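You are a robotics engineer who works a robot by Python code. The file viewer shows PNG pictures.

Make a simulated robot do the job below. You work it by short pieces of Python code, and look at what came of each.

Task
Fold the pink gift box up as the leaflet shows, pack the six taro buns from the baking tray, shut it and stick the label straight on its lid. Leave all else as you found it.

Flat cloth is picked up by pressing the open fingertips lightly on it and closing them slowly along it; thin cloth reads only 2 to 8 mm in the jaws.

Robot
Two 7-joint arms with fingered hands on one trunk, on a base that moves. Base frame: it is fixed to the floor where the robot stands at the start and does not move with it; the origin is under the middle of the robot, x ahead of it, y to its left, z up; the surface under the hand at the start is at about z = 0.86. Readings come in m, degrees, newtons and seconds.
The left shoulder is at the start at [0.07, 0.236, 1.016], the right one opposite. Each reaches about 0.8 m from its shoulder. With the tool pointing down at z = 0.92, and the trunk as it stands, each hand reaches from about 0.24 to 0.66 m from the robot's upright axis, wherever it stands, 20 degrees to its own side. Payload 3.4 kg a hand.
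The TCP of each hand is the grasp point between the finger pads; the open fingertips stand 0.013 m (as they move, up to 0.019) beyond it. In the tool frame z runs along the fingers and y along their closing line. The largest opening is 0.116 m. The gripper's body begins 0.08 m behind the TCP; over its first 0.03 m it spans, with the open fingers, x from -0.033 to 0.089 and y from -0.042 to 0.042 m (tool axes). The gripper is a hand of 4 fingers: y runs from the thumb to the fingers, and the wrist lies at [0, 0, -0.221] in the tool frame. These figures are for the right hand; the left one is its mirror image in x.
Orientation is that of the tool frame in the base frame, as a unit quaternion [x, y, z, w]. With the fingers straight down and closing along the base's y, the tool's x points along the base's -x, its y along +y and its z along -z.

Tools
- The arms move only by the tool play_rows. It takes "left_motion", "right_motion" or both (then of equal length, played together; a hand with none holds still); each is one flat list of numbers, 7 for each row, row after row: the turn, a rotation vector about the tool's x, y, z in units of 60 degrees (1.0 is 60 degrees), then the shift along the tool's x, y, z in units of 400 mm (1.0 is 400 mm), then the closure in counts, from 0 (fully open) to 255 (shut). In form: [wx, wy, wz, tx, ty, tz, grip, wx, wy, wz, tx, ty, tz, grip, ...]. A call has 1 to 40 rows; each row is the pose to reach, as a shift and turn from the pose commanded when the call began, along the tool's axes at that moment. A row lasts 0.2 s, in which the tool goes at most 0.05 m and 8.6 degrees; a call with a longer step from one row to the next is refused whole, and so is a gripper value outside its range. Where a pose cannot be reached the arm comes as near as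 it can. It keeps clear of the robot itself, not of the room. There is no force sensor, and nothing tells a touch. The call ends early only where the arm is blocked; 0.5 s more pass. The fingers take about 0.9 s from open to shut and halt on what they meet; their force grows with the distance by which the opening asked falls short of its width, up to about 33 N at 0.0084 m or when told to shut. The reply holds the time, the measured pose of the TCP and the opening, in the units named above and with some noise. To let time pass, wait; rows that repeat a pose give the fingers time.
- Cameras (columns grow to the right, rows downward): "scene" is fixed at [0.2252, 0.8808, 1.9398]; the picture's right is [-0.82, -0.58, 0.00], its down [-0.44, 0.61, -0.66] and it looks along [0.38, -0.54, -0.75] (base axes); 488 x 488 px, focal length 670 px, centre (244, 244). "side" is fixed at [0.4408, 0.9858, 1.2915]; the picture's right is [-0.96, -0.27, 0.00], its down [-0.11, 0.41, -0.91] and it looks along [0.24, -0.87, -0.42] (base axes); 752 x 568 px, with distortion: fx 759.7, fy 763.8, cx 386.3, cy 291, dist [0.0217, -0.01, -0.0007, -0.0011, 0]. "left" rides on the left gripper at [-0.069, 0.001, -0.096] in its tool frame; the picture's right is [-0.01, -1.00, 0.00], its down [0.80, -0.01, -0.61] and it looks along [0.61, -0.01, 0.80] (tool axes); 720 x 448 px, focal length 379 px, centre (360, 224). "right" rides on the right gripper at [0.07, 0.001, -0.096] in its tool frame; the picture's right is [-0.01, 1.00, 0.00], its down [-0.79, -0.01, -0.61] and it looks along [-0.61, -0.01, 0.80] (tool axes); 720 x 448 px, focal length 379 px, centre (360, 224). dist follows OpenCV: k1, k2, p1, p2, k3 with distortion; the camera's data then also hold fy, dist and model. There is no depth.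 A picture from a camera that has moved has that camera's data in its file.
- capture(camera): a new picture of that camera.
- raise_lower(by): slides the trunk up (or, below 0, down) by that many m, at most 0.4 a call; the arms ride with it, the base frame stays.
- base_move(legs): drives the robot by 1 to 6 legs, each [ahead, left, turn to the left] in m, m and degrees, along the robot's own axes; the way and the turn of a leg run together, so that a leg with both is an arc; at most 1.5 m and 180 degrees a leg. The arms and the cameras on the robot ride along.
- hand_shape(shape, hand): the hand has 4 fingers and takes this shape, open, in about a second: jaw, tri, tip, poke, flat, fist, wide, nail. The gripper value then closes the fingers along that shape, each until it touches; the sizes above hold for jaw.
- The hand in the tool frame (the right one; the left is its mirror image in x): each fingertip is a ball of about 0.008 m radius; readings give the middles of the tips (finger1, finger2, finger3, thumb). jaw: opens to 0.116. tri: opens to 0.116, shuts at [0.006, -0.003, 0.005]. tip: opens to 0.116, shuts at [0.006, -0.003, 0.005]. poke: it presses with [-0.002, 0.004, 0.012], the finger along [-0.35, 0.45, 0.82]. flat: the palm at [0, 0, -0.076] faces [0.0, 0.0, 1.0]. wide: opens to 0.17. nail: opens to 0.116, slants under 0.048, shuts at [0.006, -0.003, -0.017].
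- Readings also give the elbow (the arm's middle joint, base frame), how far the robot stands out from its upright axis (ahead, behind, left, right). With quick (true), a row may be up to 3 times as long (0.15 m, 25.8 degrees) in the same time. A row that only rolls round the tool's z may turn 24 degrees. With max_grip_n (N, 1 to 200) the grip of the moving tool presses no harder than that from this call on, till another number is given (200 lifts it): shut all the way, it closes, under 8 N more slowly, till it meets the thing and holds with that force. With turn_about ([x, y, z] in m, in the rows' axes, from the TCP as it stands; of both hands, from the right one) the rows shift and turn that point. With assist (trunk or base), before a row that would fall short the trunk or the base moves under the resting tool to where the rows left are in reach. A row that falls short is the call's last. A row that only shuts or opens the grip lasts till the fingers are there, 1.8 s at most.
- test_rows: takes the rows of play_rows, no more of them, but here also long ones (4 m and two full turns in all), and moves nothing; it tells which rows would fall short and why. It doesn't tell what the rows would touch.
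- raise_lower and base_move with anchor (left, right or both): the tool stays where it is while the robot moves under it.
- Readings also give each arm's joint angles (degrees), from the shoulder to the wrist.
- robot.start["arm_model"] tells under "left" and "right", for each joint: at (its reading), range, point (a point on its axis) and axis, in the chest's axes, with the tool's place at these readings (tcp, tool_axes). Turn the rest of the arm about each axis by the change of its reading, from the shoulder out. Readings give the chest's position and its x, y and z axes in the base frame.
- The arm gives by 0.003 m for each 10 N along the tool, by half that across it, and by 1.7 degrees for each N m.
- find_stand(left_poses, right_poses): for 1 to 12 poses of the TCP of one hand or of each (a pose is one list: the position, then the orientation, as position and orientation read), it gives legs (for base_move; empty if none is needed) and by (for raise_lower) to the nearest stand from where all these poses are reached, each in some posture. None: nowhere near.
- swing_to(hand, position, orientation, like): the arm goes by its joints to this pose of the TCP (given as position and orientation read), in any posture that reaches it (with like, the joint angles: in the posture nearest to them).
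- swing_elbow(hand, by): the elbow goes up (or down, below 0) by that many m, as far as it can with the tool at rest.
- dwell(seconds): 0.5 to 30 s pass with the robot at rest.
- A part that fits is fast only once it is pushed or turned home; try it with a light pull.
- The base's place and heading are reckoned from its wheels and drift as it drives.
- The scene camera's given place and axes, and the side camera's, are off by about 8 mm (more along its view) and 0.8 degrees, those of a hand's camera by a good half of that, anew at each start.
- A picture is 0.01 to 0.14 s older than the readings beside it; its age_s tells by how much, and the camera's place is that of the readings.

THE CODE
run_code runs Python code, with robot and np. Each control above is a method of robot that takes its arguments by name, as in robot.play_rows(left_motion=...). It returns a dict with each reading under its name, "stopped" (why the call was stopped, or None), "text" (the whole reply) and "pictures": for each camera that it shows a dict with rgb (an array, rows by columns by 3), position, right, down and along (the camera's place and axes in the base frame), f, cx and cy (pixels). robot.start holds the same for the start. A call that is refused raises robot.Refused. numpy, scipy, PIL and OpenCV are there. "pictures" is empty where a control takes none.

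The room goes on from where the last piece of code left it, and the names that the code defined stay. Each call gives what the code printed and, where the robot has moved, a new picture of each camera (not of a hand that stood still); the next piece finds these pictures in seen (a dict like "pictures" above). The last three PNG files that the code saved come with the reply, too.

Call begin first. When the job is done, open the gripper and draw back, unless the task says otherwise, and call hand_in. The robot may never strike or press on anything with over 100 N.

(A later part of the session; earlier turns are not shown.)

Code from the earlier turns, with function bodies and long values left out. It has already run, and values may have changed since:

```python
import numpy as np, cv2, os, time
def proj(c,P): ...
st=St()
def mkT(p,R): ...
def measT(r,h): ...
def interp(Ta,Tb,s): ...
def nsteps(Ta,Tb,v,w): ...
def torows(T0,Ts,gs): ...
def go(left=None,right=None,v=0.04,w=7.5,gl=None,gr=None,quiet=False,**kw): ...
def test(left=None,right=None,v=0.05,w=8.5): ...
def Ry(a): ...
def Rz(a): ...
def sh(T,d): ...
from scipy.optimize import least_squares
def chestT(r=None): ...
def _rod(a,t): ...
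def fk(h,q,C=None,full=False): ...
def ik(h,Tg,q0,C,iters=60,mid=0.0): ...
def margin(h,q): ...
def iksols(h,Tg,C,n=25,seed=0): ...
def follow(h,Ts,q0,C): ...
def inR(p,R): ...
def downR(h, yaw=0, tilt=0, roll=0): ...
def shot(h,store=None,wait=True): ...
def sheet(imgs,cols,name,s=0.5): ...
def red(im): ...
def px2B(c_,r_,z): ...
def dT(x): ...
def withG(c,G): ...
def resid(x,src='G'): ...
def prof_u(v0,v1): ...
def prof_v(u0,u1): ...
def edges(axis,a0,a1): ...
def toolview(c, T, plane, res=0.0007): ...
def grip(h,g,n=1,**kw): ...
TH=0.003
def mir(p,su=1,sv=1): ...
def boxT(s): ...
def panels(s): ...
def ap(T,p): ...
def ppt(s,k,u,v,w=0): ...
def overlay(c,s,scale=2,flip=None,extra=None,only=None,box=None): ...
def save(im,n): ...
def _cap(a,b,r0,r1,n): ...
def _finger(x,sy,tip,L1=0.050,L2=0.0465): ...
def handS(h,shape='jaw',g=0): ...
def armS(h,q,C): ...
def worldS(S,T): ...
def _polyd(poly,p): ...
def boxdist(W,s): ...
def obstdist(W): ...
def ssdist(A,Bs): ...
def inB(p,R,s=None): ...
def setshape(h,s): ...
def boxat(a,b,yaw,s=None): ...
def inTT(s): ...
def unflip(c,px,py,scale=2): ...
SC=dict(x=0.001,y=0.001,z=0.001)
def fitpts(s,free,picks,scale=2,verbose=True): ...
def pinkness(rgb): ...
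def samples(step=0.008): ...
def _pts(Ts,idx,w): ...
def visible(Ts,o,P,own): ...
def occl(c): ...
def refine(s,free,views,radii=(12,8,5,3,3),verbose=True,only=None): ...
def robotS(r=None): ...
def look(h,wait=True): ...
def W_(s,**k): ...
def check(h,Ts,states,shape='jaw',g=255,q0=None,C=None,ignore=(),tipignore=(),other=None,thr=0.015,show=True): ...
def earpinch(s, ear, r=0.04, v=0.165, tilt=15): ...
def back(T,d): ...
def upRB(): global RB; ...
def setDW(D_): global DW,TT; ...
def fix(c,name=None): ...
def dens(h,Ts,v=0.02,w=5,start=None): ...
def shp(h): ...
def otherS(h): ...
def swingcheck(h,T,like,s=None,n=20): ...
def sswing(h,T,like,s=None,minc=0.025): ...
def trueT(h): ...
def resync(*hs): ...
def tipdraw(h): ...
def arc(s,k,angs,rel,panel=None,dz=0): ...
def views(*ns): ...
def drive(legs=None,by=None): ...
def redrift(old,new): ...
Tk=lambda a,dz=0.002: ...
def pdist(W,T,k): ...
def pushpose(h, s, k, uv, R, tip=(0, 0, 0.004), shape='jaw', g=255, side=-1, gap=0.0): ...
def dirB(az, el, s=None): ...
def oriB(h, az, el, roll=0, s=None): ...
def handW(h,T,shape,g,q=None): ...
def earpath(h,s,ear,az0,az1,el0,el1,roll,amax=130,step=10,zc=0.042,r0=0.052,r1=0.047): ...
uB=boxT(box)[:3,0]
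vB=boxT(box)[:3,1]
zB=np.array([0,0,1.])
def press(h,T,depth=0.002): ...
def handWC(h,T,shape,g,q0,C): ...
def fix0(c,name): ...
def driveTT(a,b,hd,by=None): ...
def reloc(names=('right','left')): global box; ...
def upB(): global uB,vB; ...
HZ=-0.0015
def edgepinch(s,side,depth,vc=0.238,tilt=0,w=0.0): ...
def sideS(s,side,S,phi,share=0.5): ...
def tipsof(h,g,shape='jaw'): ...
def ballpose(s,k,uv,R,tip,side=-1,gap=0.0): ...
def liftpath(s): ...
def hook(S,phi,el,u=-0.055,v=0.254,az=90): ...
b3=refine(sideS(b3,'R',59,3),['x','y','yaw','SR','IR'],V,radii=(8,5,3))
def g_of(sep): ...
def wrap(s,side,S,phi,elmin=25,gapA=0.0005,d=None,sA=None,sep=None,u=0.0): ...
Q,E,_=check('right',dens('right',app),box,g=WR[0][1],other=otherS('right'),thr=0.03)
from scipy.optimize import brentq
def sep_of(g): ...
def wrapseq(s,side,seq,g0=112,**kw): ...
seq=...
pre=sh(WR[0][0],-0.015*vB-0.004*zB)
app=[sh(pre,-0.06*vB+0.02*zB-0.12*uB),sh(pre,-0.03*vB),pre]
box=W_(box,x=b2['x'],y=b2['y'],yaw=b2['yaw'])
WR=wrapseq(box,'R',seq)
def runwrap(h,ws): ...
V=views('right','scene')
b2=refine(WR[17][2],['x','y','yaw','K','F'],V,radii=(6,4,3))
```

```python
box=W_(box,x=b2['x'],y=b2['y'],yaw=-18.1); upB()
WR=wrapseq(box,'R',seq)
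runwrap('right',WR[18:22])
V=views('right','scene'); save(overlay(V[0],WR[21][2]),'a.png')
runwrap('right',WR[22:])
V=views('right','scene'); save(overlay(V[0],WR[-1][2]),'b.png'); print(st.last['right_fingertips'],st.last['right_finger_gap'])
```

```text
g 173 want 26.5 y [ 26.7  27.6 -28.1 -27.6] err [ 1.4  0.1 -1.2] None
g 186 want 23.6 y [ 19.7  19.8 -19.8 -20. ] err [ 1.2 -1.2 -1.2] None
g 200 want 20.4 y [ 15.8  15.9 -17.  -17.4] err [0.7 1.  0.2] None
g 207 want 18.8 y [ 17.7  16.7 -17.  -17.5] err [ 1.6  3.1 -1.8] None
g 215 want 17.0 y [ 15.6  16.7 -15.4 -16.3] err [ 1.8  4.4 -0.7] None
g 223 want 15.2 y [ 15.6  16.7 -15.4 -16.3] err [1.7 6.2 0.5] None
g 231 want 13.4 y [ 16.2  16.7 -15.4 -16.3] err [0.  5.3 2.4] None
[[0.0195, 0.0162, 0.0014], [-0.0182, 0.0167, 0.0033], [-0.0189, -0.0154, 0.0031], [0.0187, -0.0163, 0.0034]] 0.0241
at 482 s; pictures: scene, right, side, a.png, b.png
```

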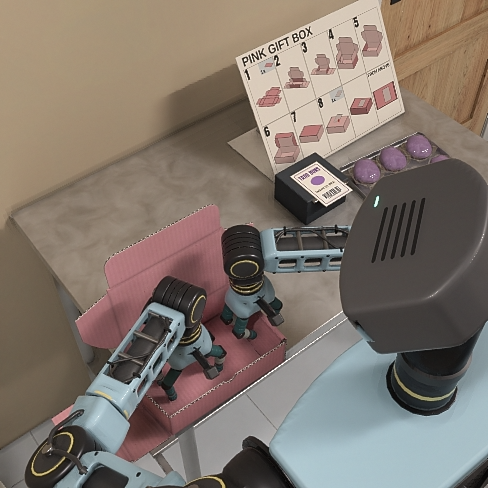

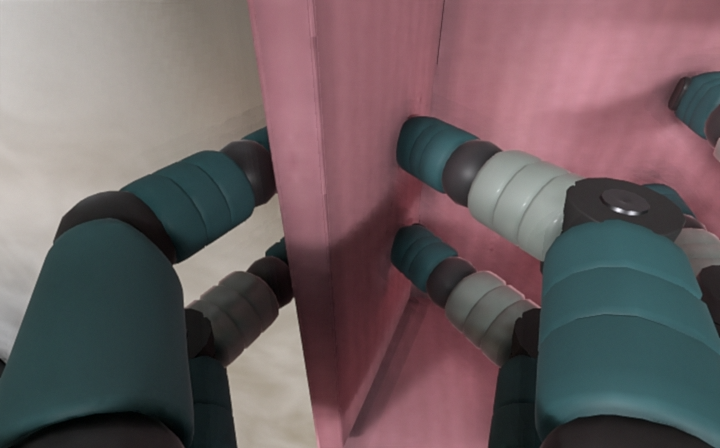

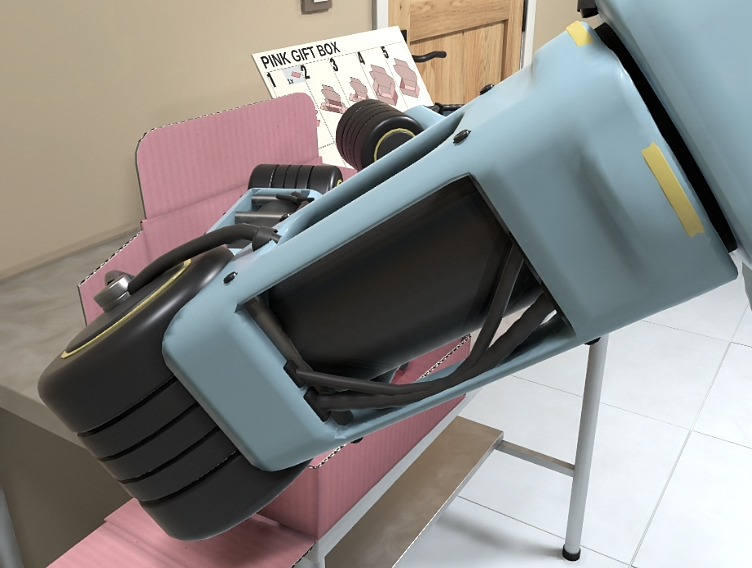

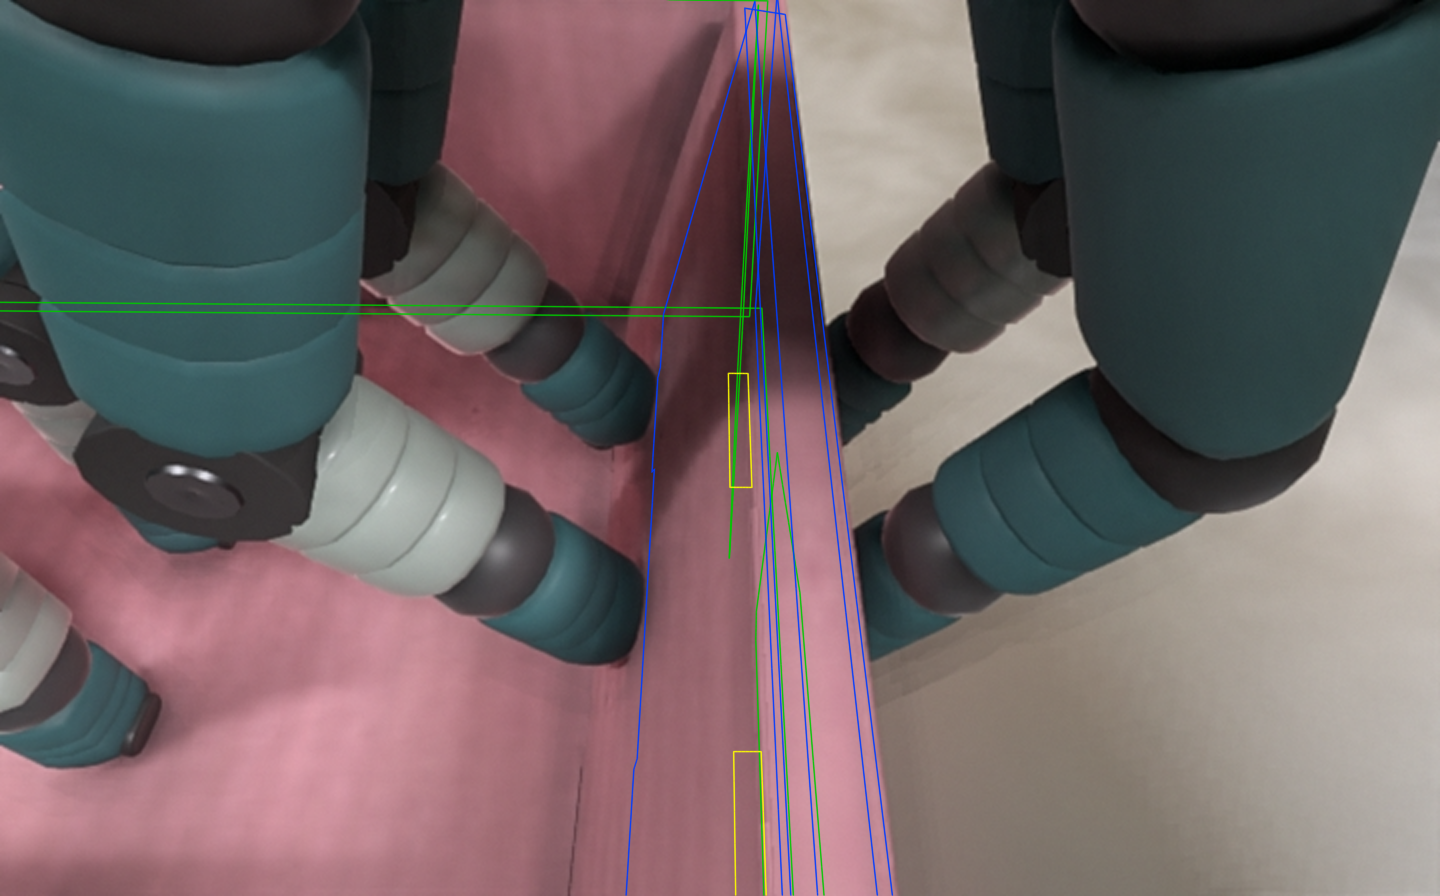

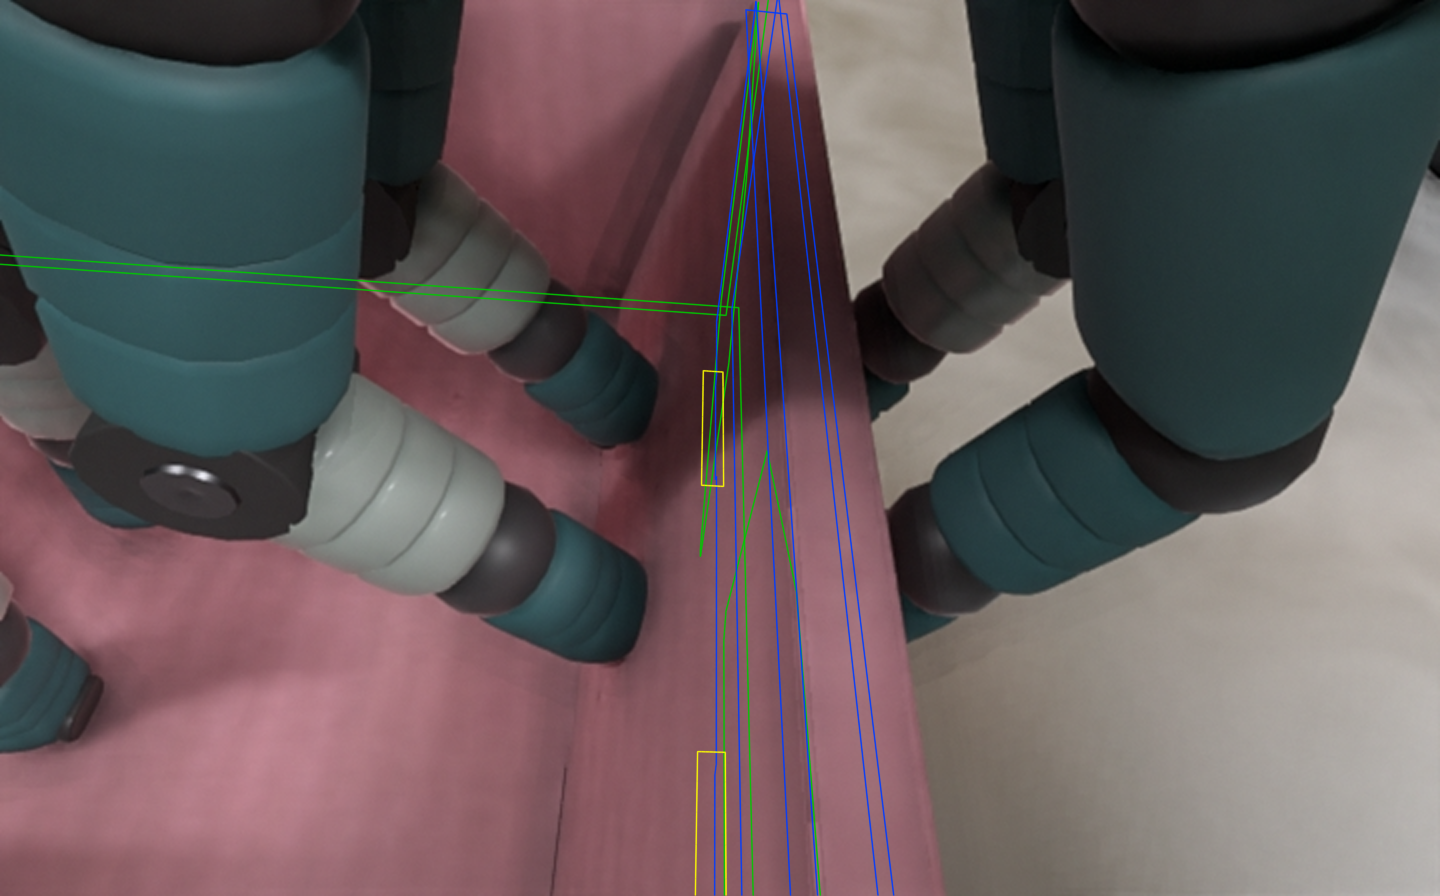

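```python
Vj=V
def goG(h,T,g):
    Tm=interp(st.cmd[h],T,0.5); n=nsteps(st.cmd[h],T,0.012,4)+1
    Ts=[interp(st.cmd[h],T,(i+1)/n) for i in range(n)]+[T]; gs=[st.grip[h]]*(n//2)+[g]*(n+1-n//2)
    r=robot.play_rows(**{h+'_motion':torows(st.cmd[h],Ts,gs)}); st.last=r; st.cmd[h]=T; st.grip[h]=g
    t=np.array(r[h+'_fingertips']); print('g',g,'want %.1f'%(sep_of(g)*500),'y',np.round(t[:,1]*1000,1),'z',np.round(t[:,2].mean()*1000,1),'err',np.round((measT(r,h)[:3,3]-T[:3,3])@boxT(box)[:3,:3]*1000,1),r['stopped']); return r
goG('right',WR[20][0],200); goG('right',WR[19][0],186)
V=views('right','scene','left')
save(np.hstack([cv2.resize(V[0]['rgb'][::-1,::-1][:,200:520],None,fx=2,fy=2,interpolation=cv2.INTER_CUBIC),overlay(V[0],sideS(box,'R',90,150,0.75))[:,400:1040]]),'a.png')
im=Vj[0]['rgb'][::-1,::-1][:,230:500].astype(np.float32); im=np.clip((im-im.mean((0,1)))*3+128,0,255).astype(np.uint8); save(cv2.resize(im,None,fx=2.5,fy=2.5,interpolation=cv2.INTER_CUBIC),'b.png')
```

```text
g 200 want 20.4 y [ 16.6  16.9 -18.2 -20.3] z 3.6 err [ 0.6 -0.3 -1.2] None
g 186 want 23.6 y [ 22.2  22.3 -23.7 -24.6] z 4.0 err [ 0.7  1.1 -0. ] None
at 485 s; pictures: scene, right, side, a.png, b.png
```

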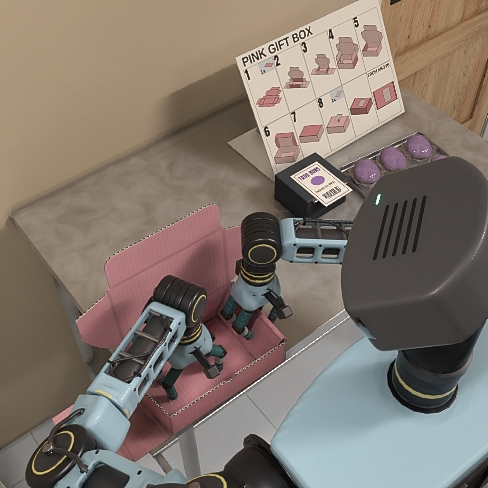

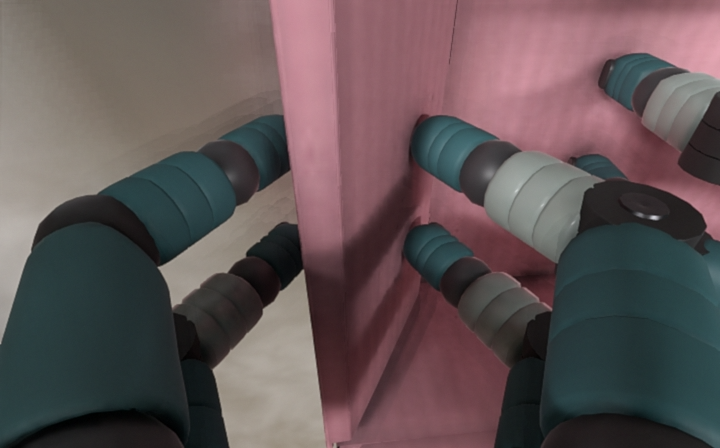

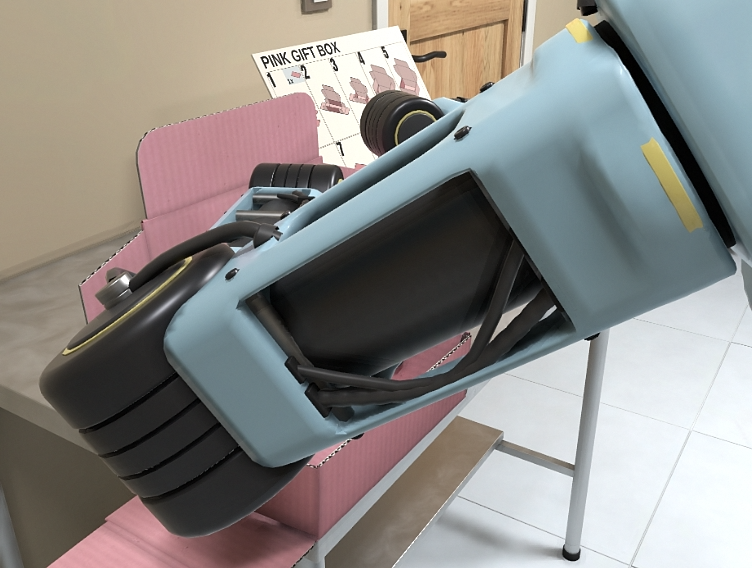

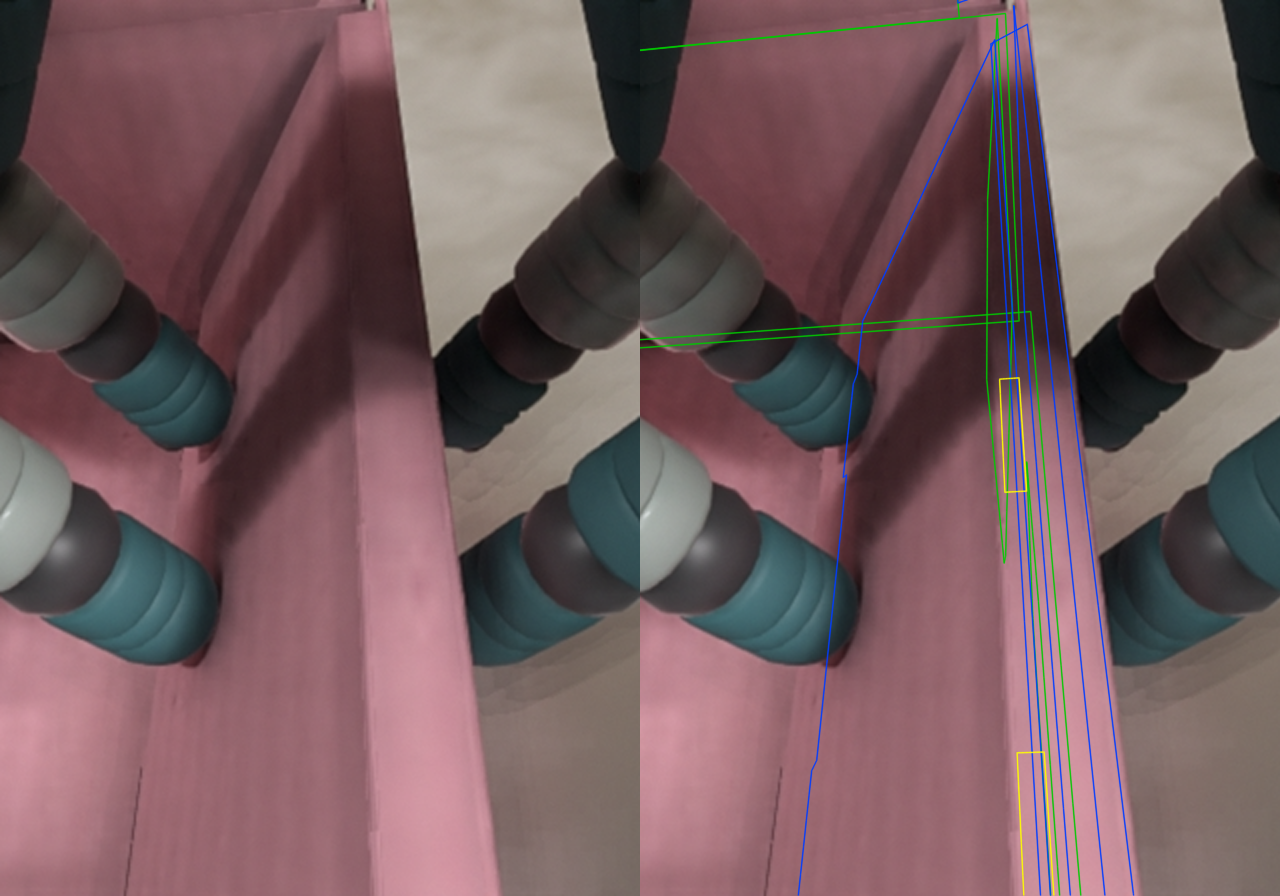

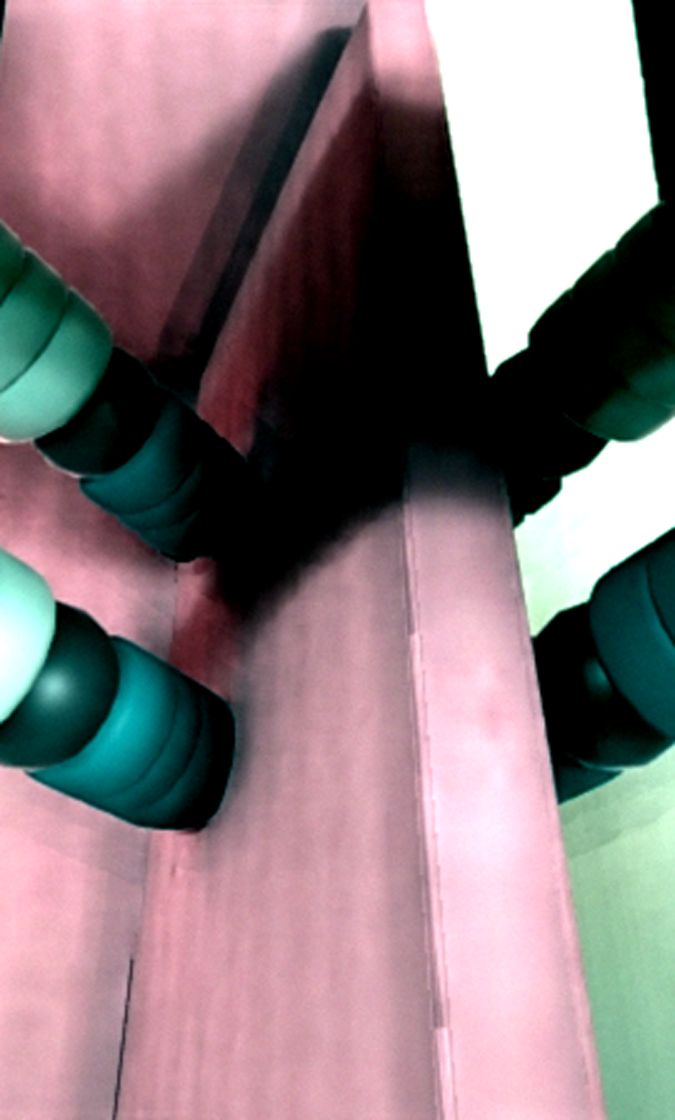

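```python
def linefit(c,s,free,pts,lines,prior={}):
    def f(x):
        t=W_(s,**{k:s.get(k,0)+x[i]*SC.get(k,1) for i,k in enumerate(free)}); Ts=panels(t); e=[]
        for k,u,v,w,px,py in pts: e+=list(proj(c,ap(Ts[k],[u,v,w]))-unflip(c,px,py))
        for k,v,w,px,py in lines:
            a,b=proj(c,ap(Ts[k],[[-0.03,v,w],[0.07,v,w]])); d=(b-a)/np.linalg.norm(b-a); p=np.array(unflip(c,px,py))-a; e.append(d[0]*p[1]-d[1]*p[0])
        return np.r_[e,[x[i]*prior.get(k,0.02) for i,k in enumerate(free)]],t
    so=least_squares(lambda x:f(x)[0],np.zeros(len(free))); e,t=f(so.x); print({k:round(float(t[k]),4) for k in free},np.round(e[:-len(free)],1)); return t
for P_ in (80,90,105,120):
    t=linefit(Vj[0],sideS(box,'R',88,160,P_/160),['x','y','SR','IR'],[('IR',0.0732,-0.274,-TH,622,310)],[('IR',-0.274,-TH,580,680),('IR',-0.274,-TH,552,890),('IR',-0.203,-TH,757,20),('IR',-0.203,-TH,812,890),('SR',-0.196,-TH,803,10),('SR',-0.196,-TH,945,890)],dict(x=0.7,y=0.7))
    print('  P',P_,'edge (v,z) mm',np.round(ap(np.linalg.inv(boxT(t)),ppt(t,'IR',0,-0.274,HZ))[1:]*1000,1))
t=linefit(V[0],sideS(box,'R',90,150,0.6),['x','y','SR','IR'],[('IR',0.0732,-0.274,-TH,602,315)],[('IR',-0.274,-TH,555,680),('IR',-0.274,-TH,524,890),('IR',-0.203,-TH,738,20),('IR',-0.203,-TH,775,890),('SR',-0.196,-TH,788,10),('SR',-0.196,-TH,900,890)],dict(x=0.7,y=0.7))
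print('now edge',np.round(ap(np.linalg.inv(boxT(t)),ppt(t,'IR',0,-0.274,HZ))[1:]*1000,1))
```

```text
{'x': 0.6545, 'y': 0.4285, 'SR': 87.1325, 'IR': 84.9612} [ 0.9  1.1  0.8 -1.4  1.5  1.5 -2.4 -1.5]
  P 80 edge (v,z) mm [-98.    5.4]
{'x': 0.6557, 'y': 0.4289, 'SR': 86.3675, 'IR': 75.5767} [ 1.   0.8  0.8 -1.4  2.1  2.8 -3.  -2.9]
  P 90 edge (v,z) mm [-98.6   4.3]
{'x': 0.6567, 'y': 0.4269, 'SR': 87.5616, 'IR': 59.0384} [ 1.1  0.3  0.9 -1.3  2.5  3.8 -3.3 -3.8]
  P 105 edge (v,z) mm [-96.9   2.5]
{'x': 0.6574, 'y': 0.4245, 'SR': 89.3554, 'IR': 41.6821} [ 1.1 -0.1  0.9 -1.3  2.   2.8 -2.8 -2.4]
  P 120 edge (v,z) mm [-94.6   0.9]
{'x': 0.655, 'y': 0.4259, 'SR': 90.3526, 'IR': 58.7436} [ 0.5  0.7  0.8 -1.   1.3  4.9 -2.  -4.5]
now edge [-79.1  10.5]
at 485 s; pictures: none, as the robot has not moved
```

```python
box=W_(box,x=0.656,y=0.4258); upB()
def lowwrap(side,phi,d=0.058,sA=0.017,gapA=0.0005): return wrap(box,side,90,phi,d=d,sA=sA,gapA=gapA)
for p in (148,155,160,165,170,175,180):
    w=lowwrap('R',p); print(p,round(w[1]),round(w[3]),np.round(ap(np.linalg.inv(boxT(box)),w[0][:3,3])*1000,1))
ws=[lowwrap('R',p) for p in (148,160,170,180)]
check('right',[w[0] for w in ws],[w[2] for w in ws],g=[w[1] for w in ws],other=otherS('right'),thr=0.02,tipignore=['IR','SR'])
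w=lowwrap('R',148); goG('right',w[0],round(w[1]))
go(left=sh(st.cmd['left'],0.004*zB),v=0.002)
w=lowwrap('R',158); goG('right',w[0],round(w[1]))
V=views('right'); save(overlay(V[0],w[2],1),'a.png')
```

```text
148 164 76 [   0.  -106.4   27.2]
155 178 80 [  -0.  -108.9   24.9]
160 188 83 [   0.  -110.8   23.4]
165 199 85 [  -0.  -112.8   22.2]
170 210 88 [   0.  -115.    21.1]
175 221 91 [   0.  -117.1   20.2]
180 232 94 [   0.  -119.4   19.5]
 IKerr 0.0000 margin 27 q0 [ 43.  33. -62.  96.  61. -81. -38.] q1 [ 58.  27. -81.  91.  59. -88. -27.] elbowmin 91
  near: IR_tip 0.0@3 f2.13, KR 0.3@3 f2.13, SR_tip 0.5@3 f3.13, FR 3.5@3 f4.13, base 5.5@3 f1.13, SR 6.6@3 f3.11, IR 7.8@3 f1.11, table 8.5@3 f1.13, PR 14.3@3 f4.3
g 164 want 28.5 y [ 24.8  25.3 -26.3 -25.2] z 3.9 err [ 0.4 -0.7 -1. ] None
left p [0.6638 0.4594 0.8775] err mm [ 2.5 -0.4  2.9] deg 0.1 gap 0.078 q [52.1, 22.1, -75.0, 88.8, 55.3, -88.1, -28.4]
g 184 want 24.0 y [ 23.5  23.9 -22.1 -23.8] z 3.9 err [ 0.7  2.  -0.8] None
at 490 s; pictures: scene, right, side, a.png
```

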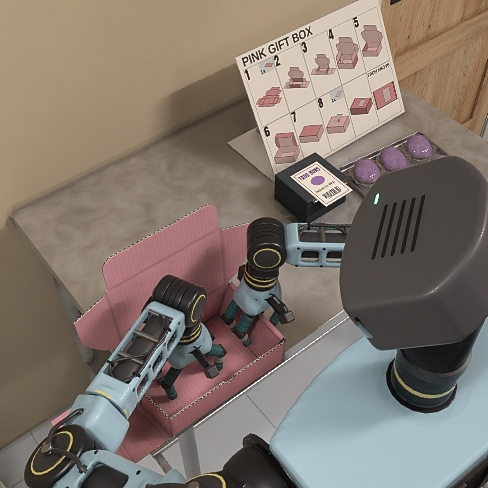

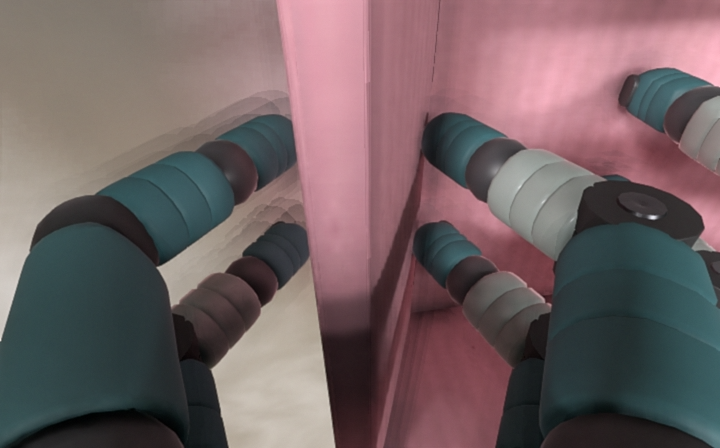

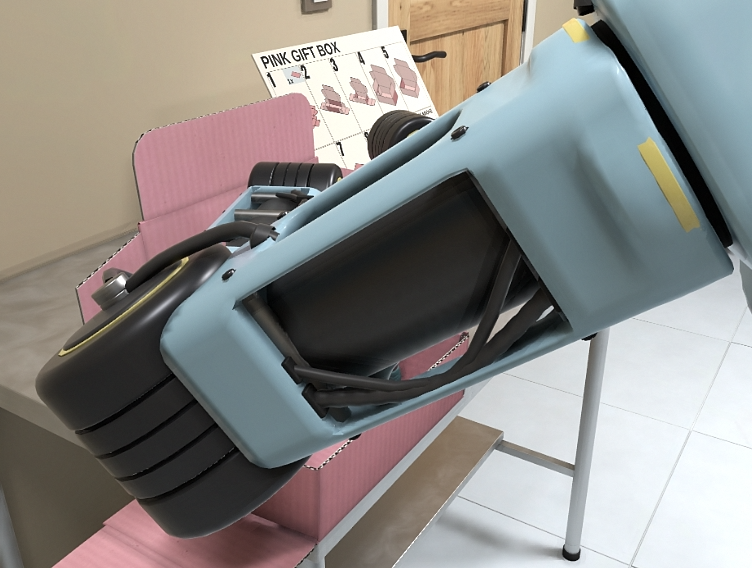

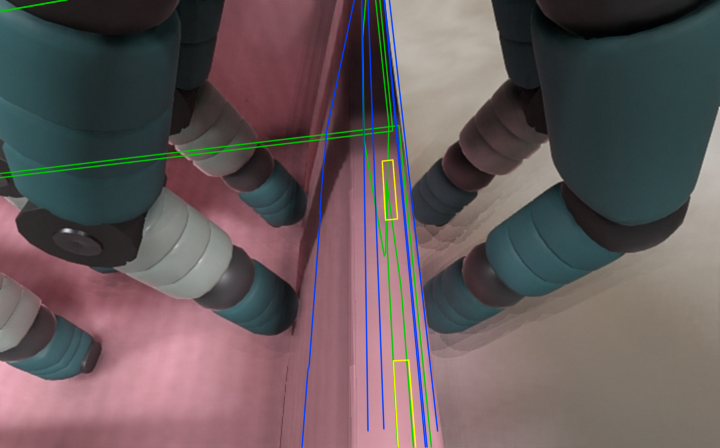

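```python
go(left=sh(st.cmd['left'],0.002*zB),v=0.002,quiet=True)
w=lowwrap('R',166); goG('right',w[0],201)
r=grip('right',201,max_grip_n=30)
w=lowwrap('R',173); goG('right',w[0],222)
r=grip('right',250); print(r['right_fingertips'],r['right_finger_gap'])
w=lowwrap('R',178); goG('right',w[0],250)
V=views('right','scene'); save(overlay(V[0],lowwrap('R',180)[2]),'a.png'); print(st.last['right_fingertips'],st.last['right_finger_gap'])
```

```text
g 201 want 20.2 y [ 17.1  17.3 -18.2 -18.9] z 3.1 err [ 0.4  0.2 -1.8] None
g 222 want 15.4 y [  8.3   8.7  -9.3 -10.8] z 0.4 err [ 0.7  1.  -2.1] None
[[0.0193, 0.0083, 0.0006], [-0.0184, 0.0087, 0.0004], [-0.0192, -0.0093, 0.0004], [0.0179, -0.0117, -0.0002]] 0.022
g 250 want 9.1 y [  8.3   8.7  -9.3 -11.7] z 0.3 err [ 1.7  0.7 -2.8] None
[[0.0193, 0.0083, 0.0006], [-0.0184, 0.0087, 0.0004], [-0.0192, -0.0093, 0.0004], [0.0179, -0.0117, -0.0002]] 0.022
at 497 s; pictures: scene, right, side, a.png
```

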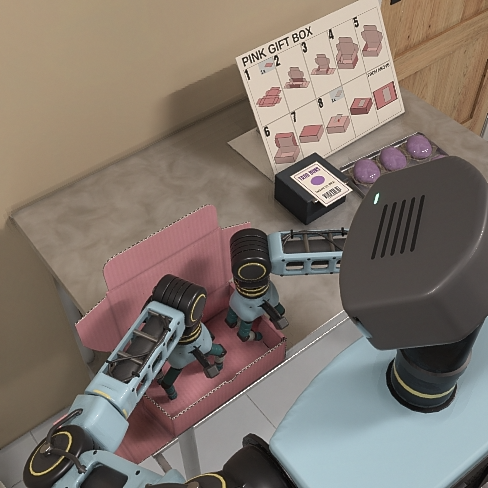

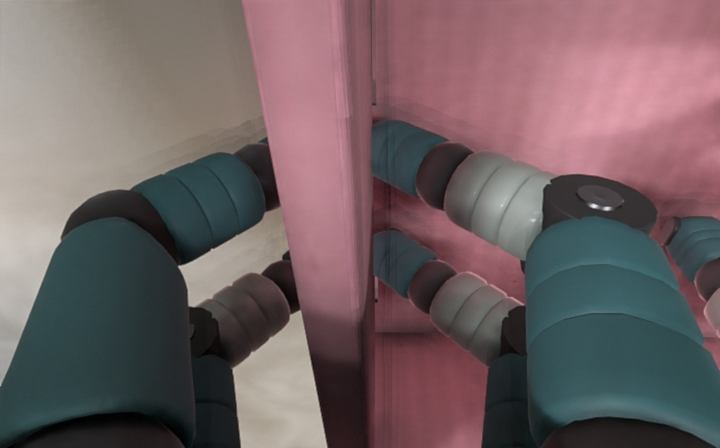

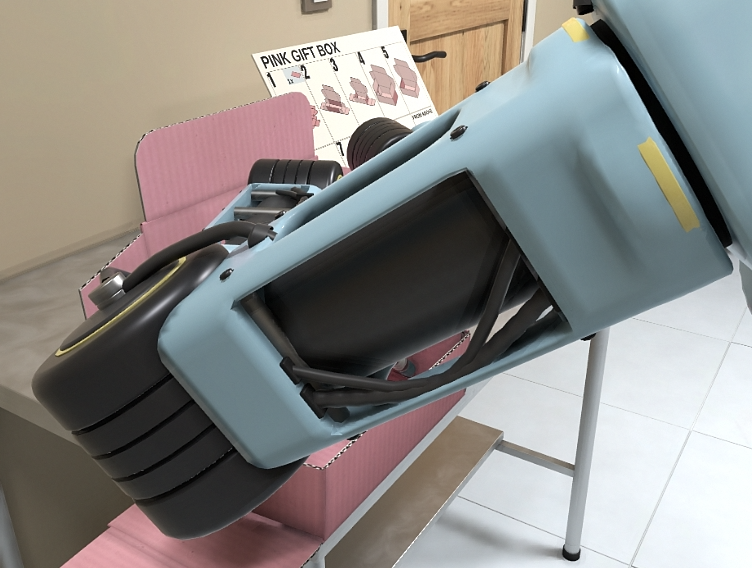

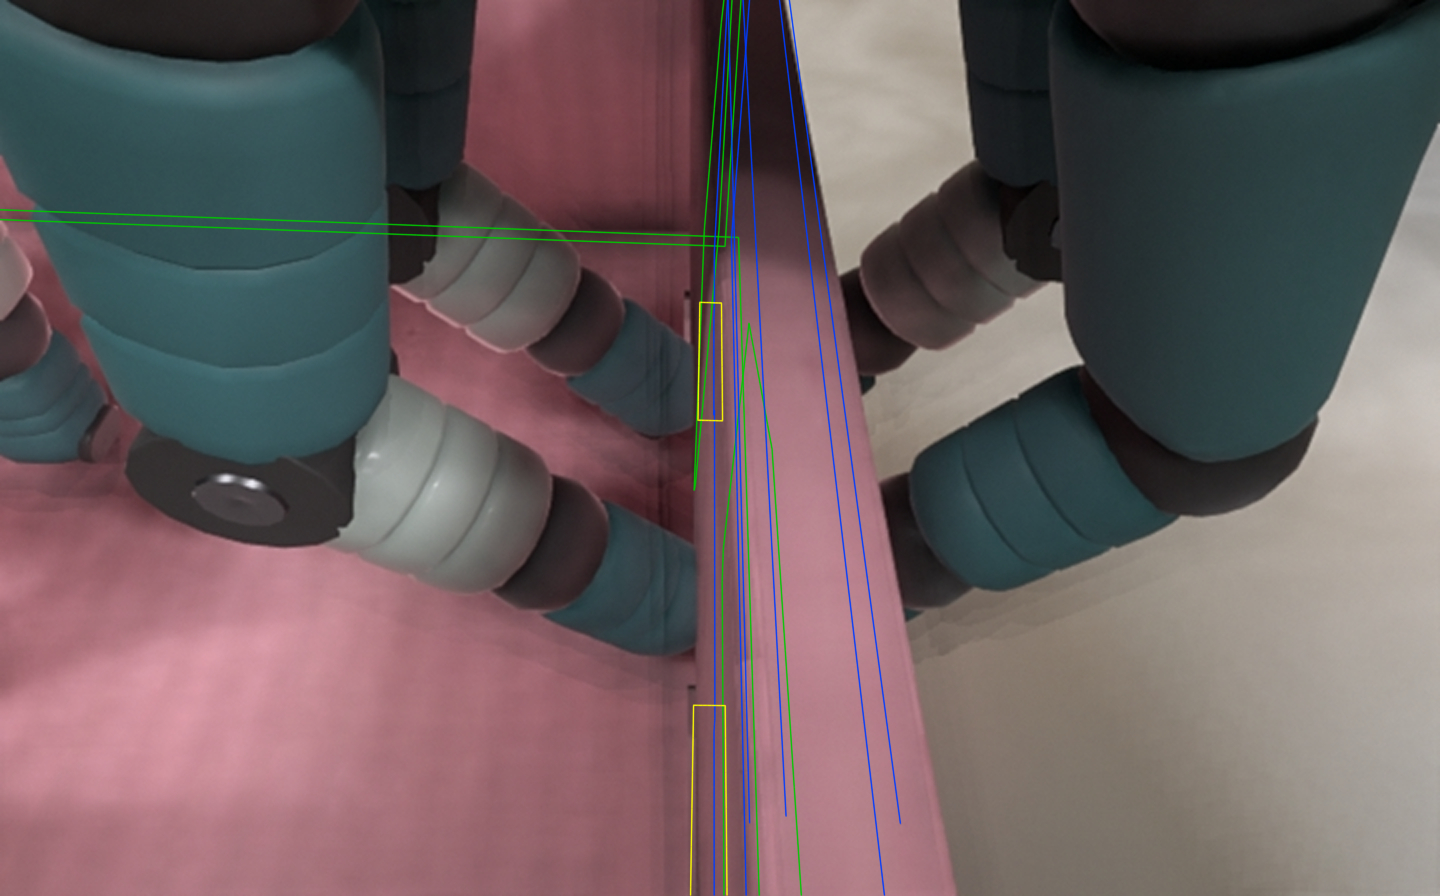

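```python
r=grip('right',200,n=3); print(r['right_fingertips'],r['right_finger_gap'])
r=grip('right',170,n=3); print(r['right_fingertips'],r['right_finger_gap'])
V=views('right'); save(overlay(V[0],lowwrap('R',180)[2],1),'b.png')
go(right=sh(st.cmd['right'],0.085*zB),v=0.015)
setshape('right','wide')
Tv=inB([-0.07,-0.10,0.15],downR('right',-15,-12)); Q,E,b=check('right',dens('right',[Tv]),lowwrap('R',180)[2],'wide',0,other=otherS('right'),thr=0.03)
V=views('right','scene'); b2=refine(lowwrap('R',180)[2],['x','y','yaw','K','F','SR'],V,radii=(10,6,4,3)); save(overlay(V[0],b2),'a.png')
```

```text
[[0.019, 0.0106, -0.0002], [-0.019, 0.0113, 0.0002], [-0.0186, -0.0121, 0.0013], [0.0186, -0.013, 0.0001]] 0.0255
[[0.0194, 0.0265, 0.0052], [-0.0191, 0.0272, 0.0052], [-0.0198, -0.0275, 0.0037], [0.0176, -0.0276, 0.0047]] 0.0389
right p [0.6206 0.3139 0.9662] err mm [ 1.4  0.7 -0.3] deg 0.3 gap 0.0389 q [53.8, 27.0, -63.4, 99.7, 57.9, -104.9, -28.1]
 IKerr 0.0000 margin 16 q0 [ 63.  31. -73. 101.  69. -99. -20.] q1 [ 82.  36. -90. 109.  94. -88.  -2.] elbowmin 101
  near: other 2.9@1 
refine x=0.6556(0.4) y=0.4283(0.5) yaw=-16.5(0.2) K=87.1(0.1) F=87.6(0.5) SR=87.5(0.4) | n 239 med 0.47
at 504 s; pictures: scene, right, side, b.png, a.png
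```

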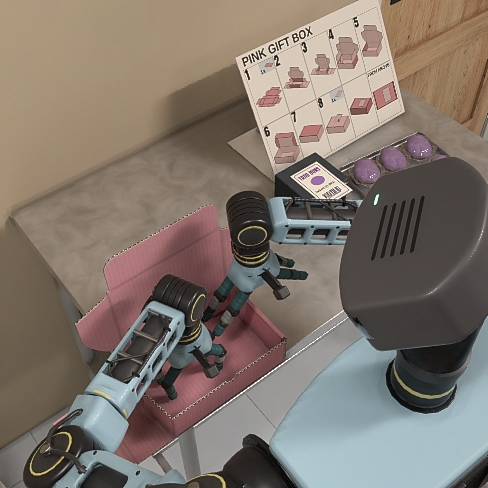

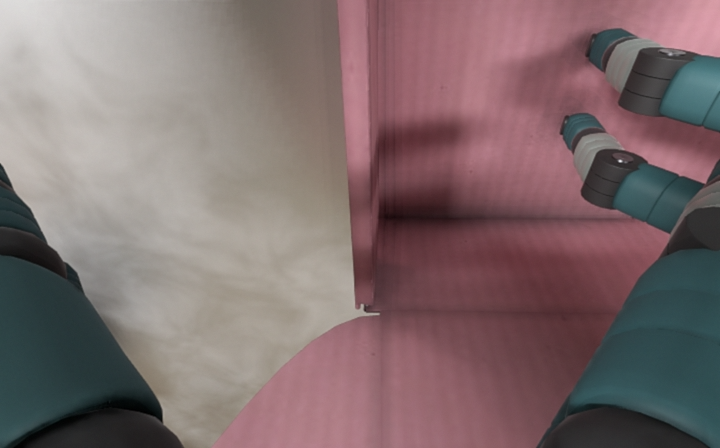

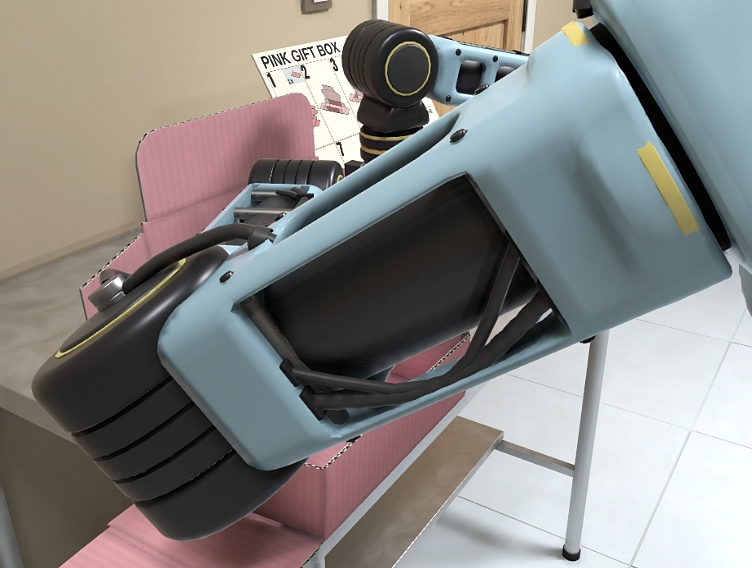

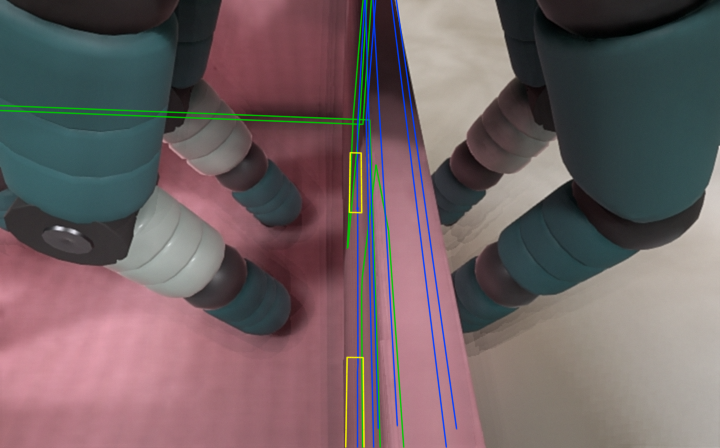

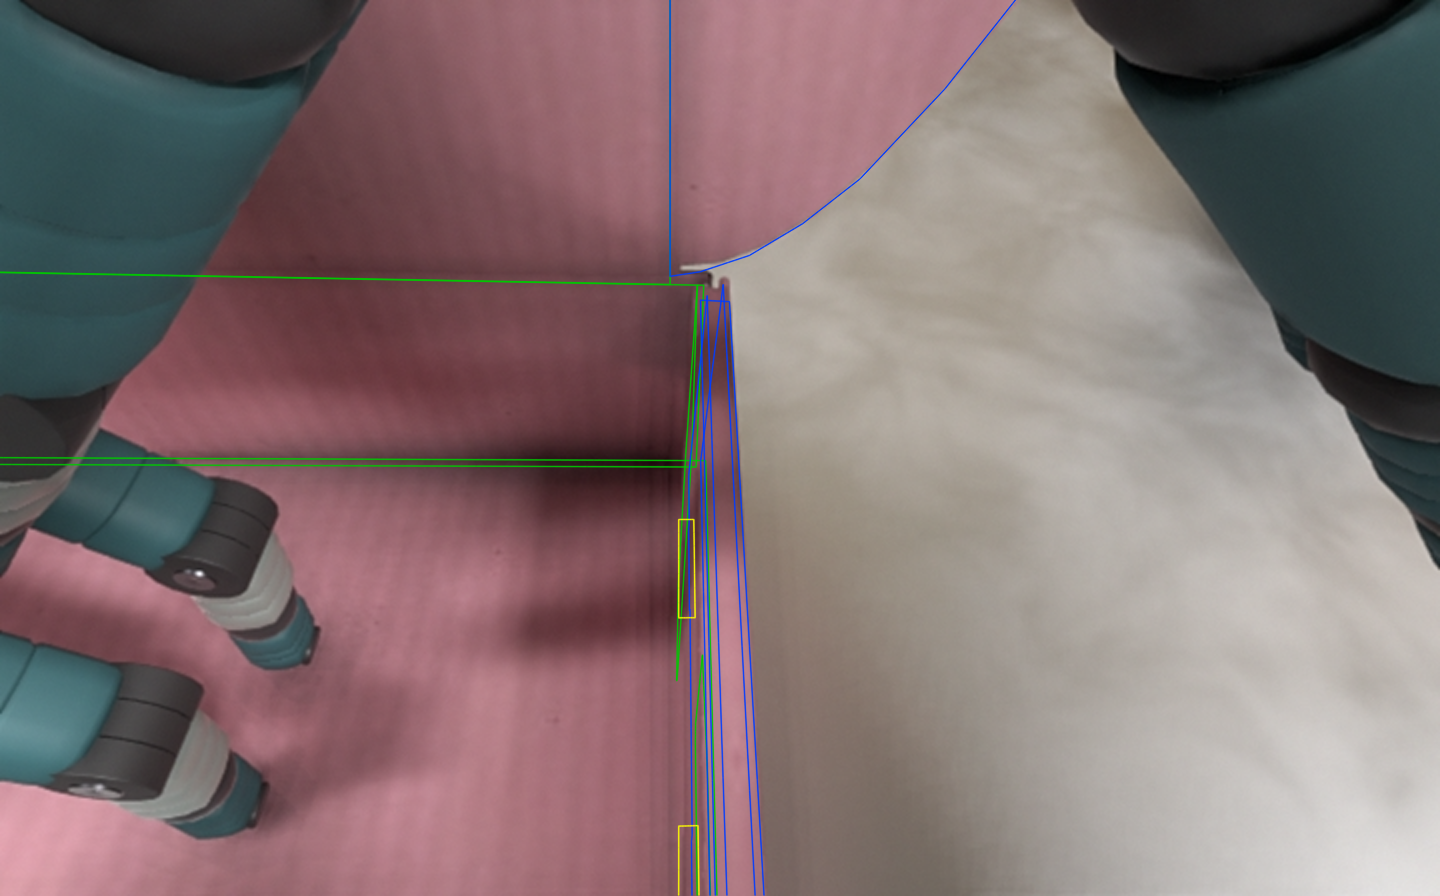

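```python
box=W_(b2,SR=89,PR=90,IR=91); upB()
setshape('right','jaw')
go(right=inB([-0.04,-0.27,0.17],downR('right',50,0)),quiet=True); setshape('right','wide')
go(left=sh(st.cmd['left'],0.11*zB-0.01*uB),v=0.02,quiet=True)
Tv=inB([-0.02,-0.03,0.10],downR('left',-85,8)); setshape('left','jaw')
Q,E,b=check('left',dens('left',[sh(Tv,0.03*zB),Tv]),box,'jaw',0,other=otherS('left'),thr=0.04)
if min(x[0] for x in b.values())>0.012:
    go(left=[sh(Tv,0.03*zB),Tv])
    V=views('left','right','scene','side'); b2=refine(box,['x','y','yaw','K','F','SR','FL','KL','SL'],V,radii=(10,6,4,3))
    c=V[0]; save(np.vstack([cv2.resize(c['rgb'][::-1,::-1],None,fx=2,fy=2,interpolation=cv2.INTER_CUBIC)[100:600],overlay(c,b2)[100:600]]),'a.png')
```

```text
IKerr 0.0000 margin 20 q0 [ 67.  27. -78. 101.  70. -95. -24.] q1 [ 77.  22. -93.  98.  78. -76. -97.] elbowmin 98
  near: F 13.8@18 f1.13, LID 26.4@13 f3.13, K 35.4@18 f4.13
left p [0.6312 0.4049 0.9639] err mm [ 3.3 -0.3  2.1] deg 0.3 gap 0.1154 q [63.4, 20.6, -77.5, 97.4, 67.0, -87.2, -100.8]
refine x=0.6559(0.2) y=0.4278(0.2) yaw=-16.5(0.1) K=87.2(0.1) F=87.4(0.2) SR=86.9(0.3) FL=81.2(1.0) KL=87.9(0.4) SL=0.3(0.4) | n 527 med 0.58
at 514 s; pictures: scene, right, left, side, a.png
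```

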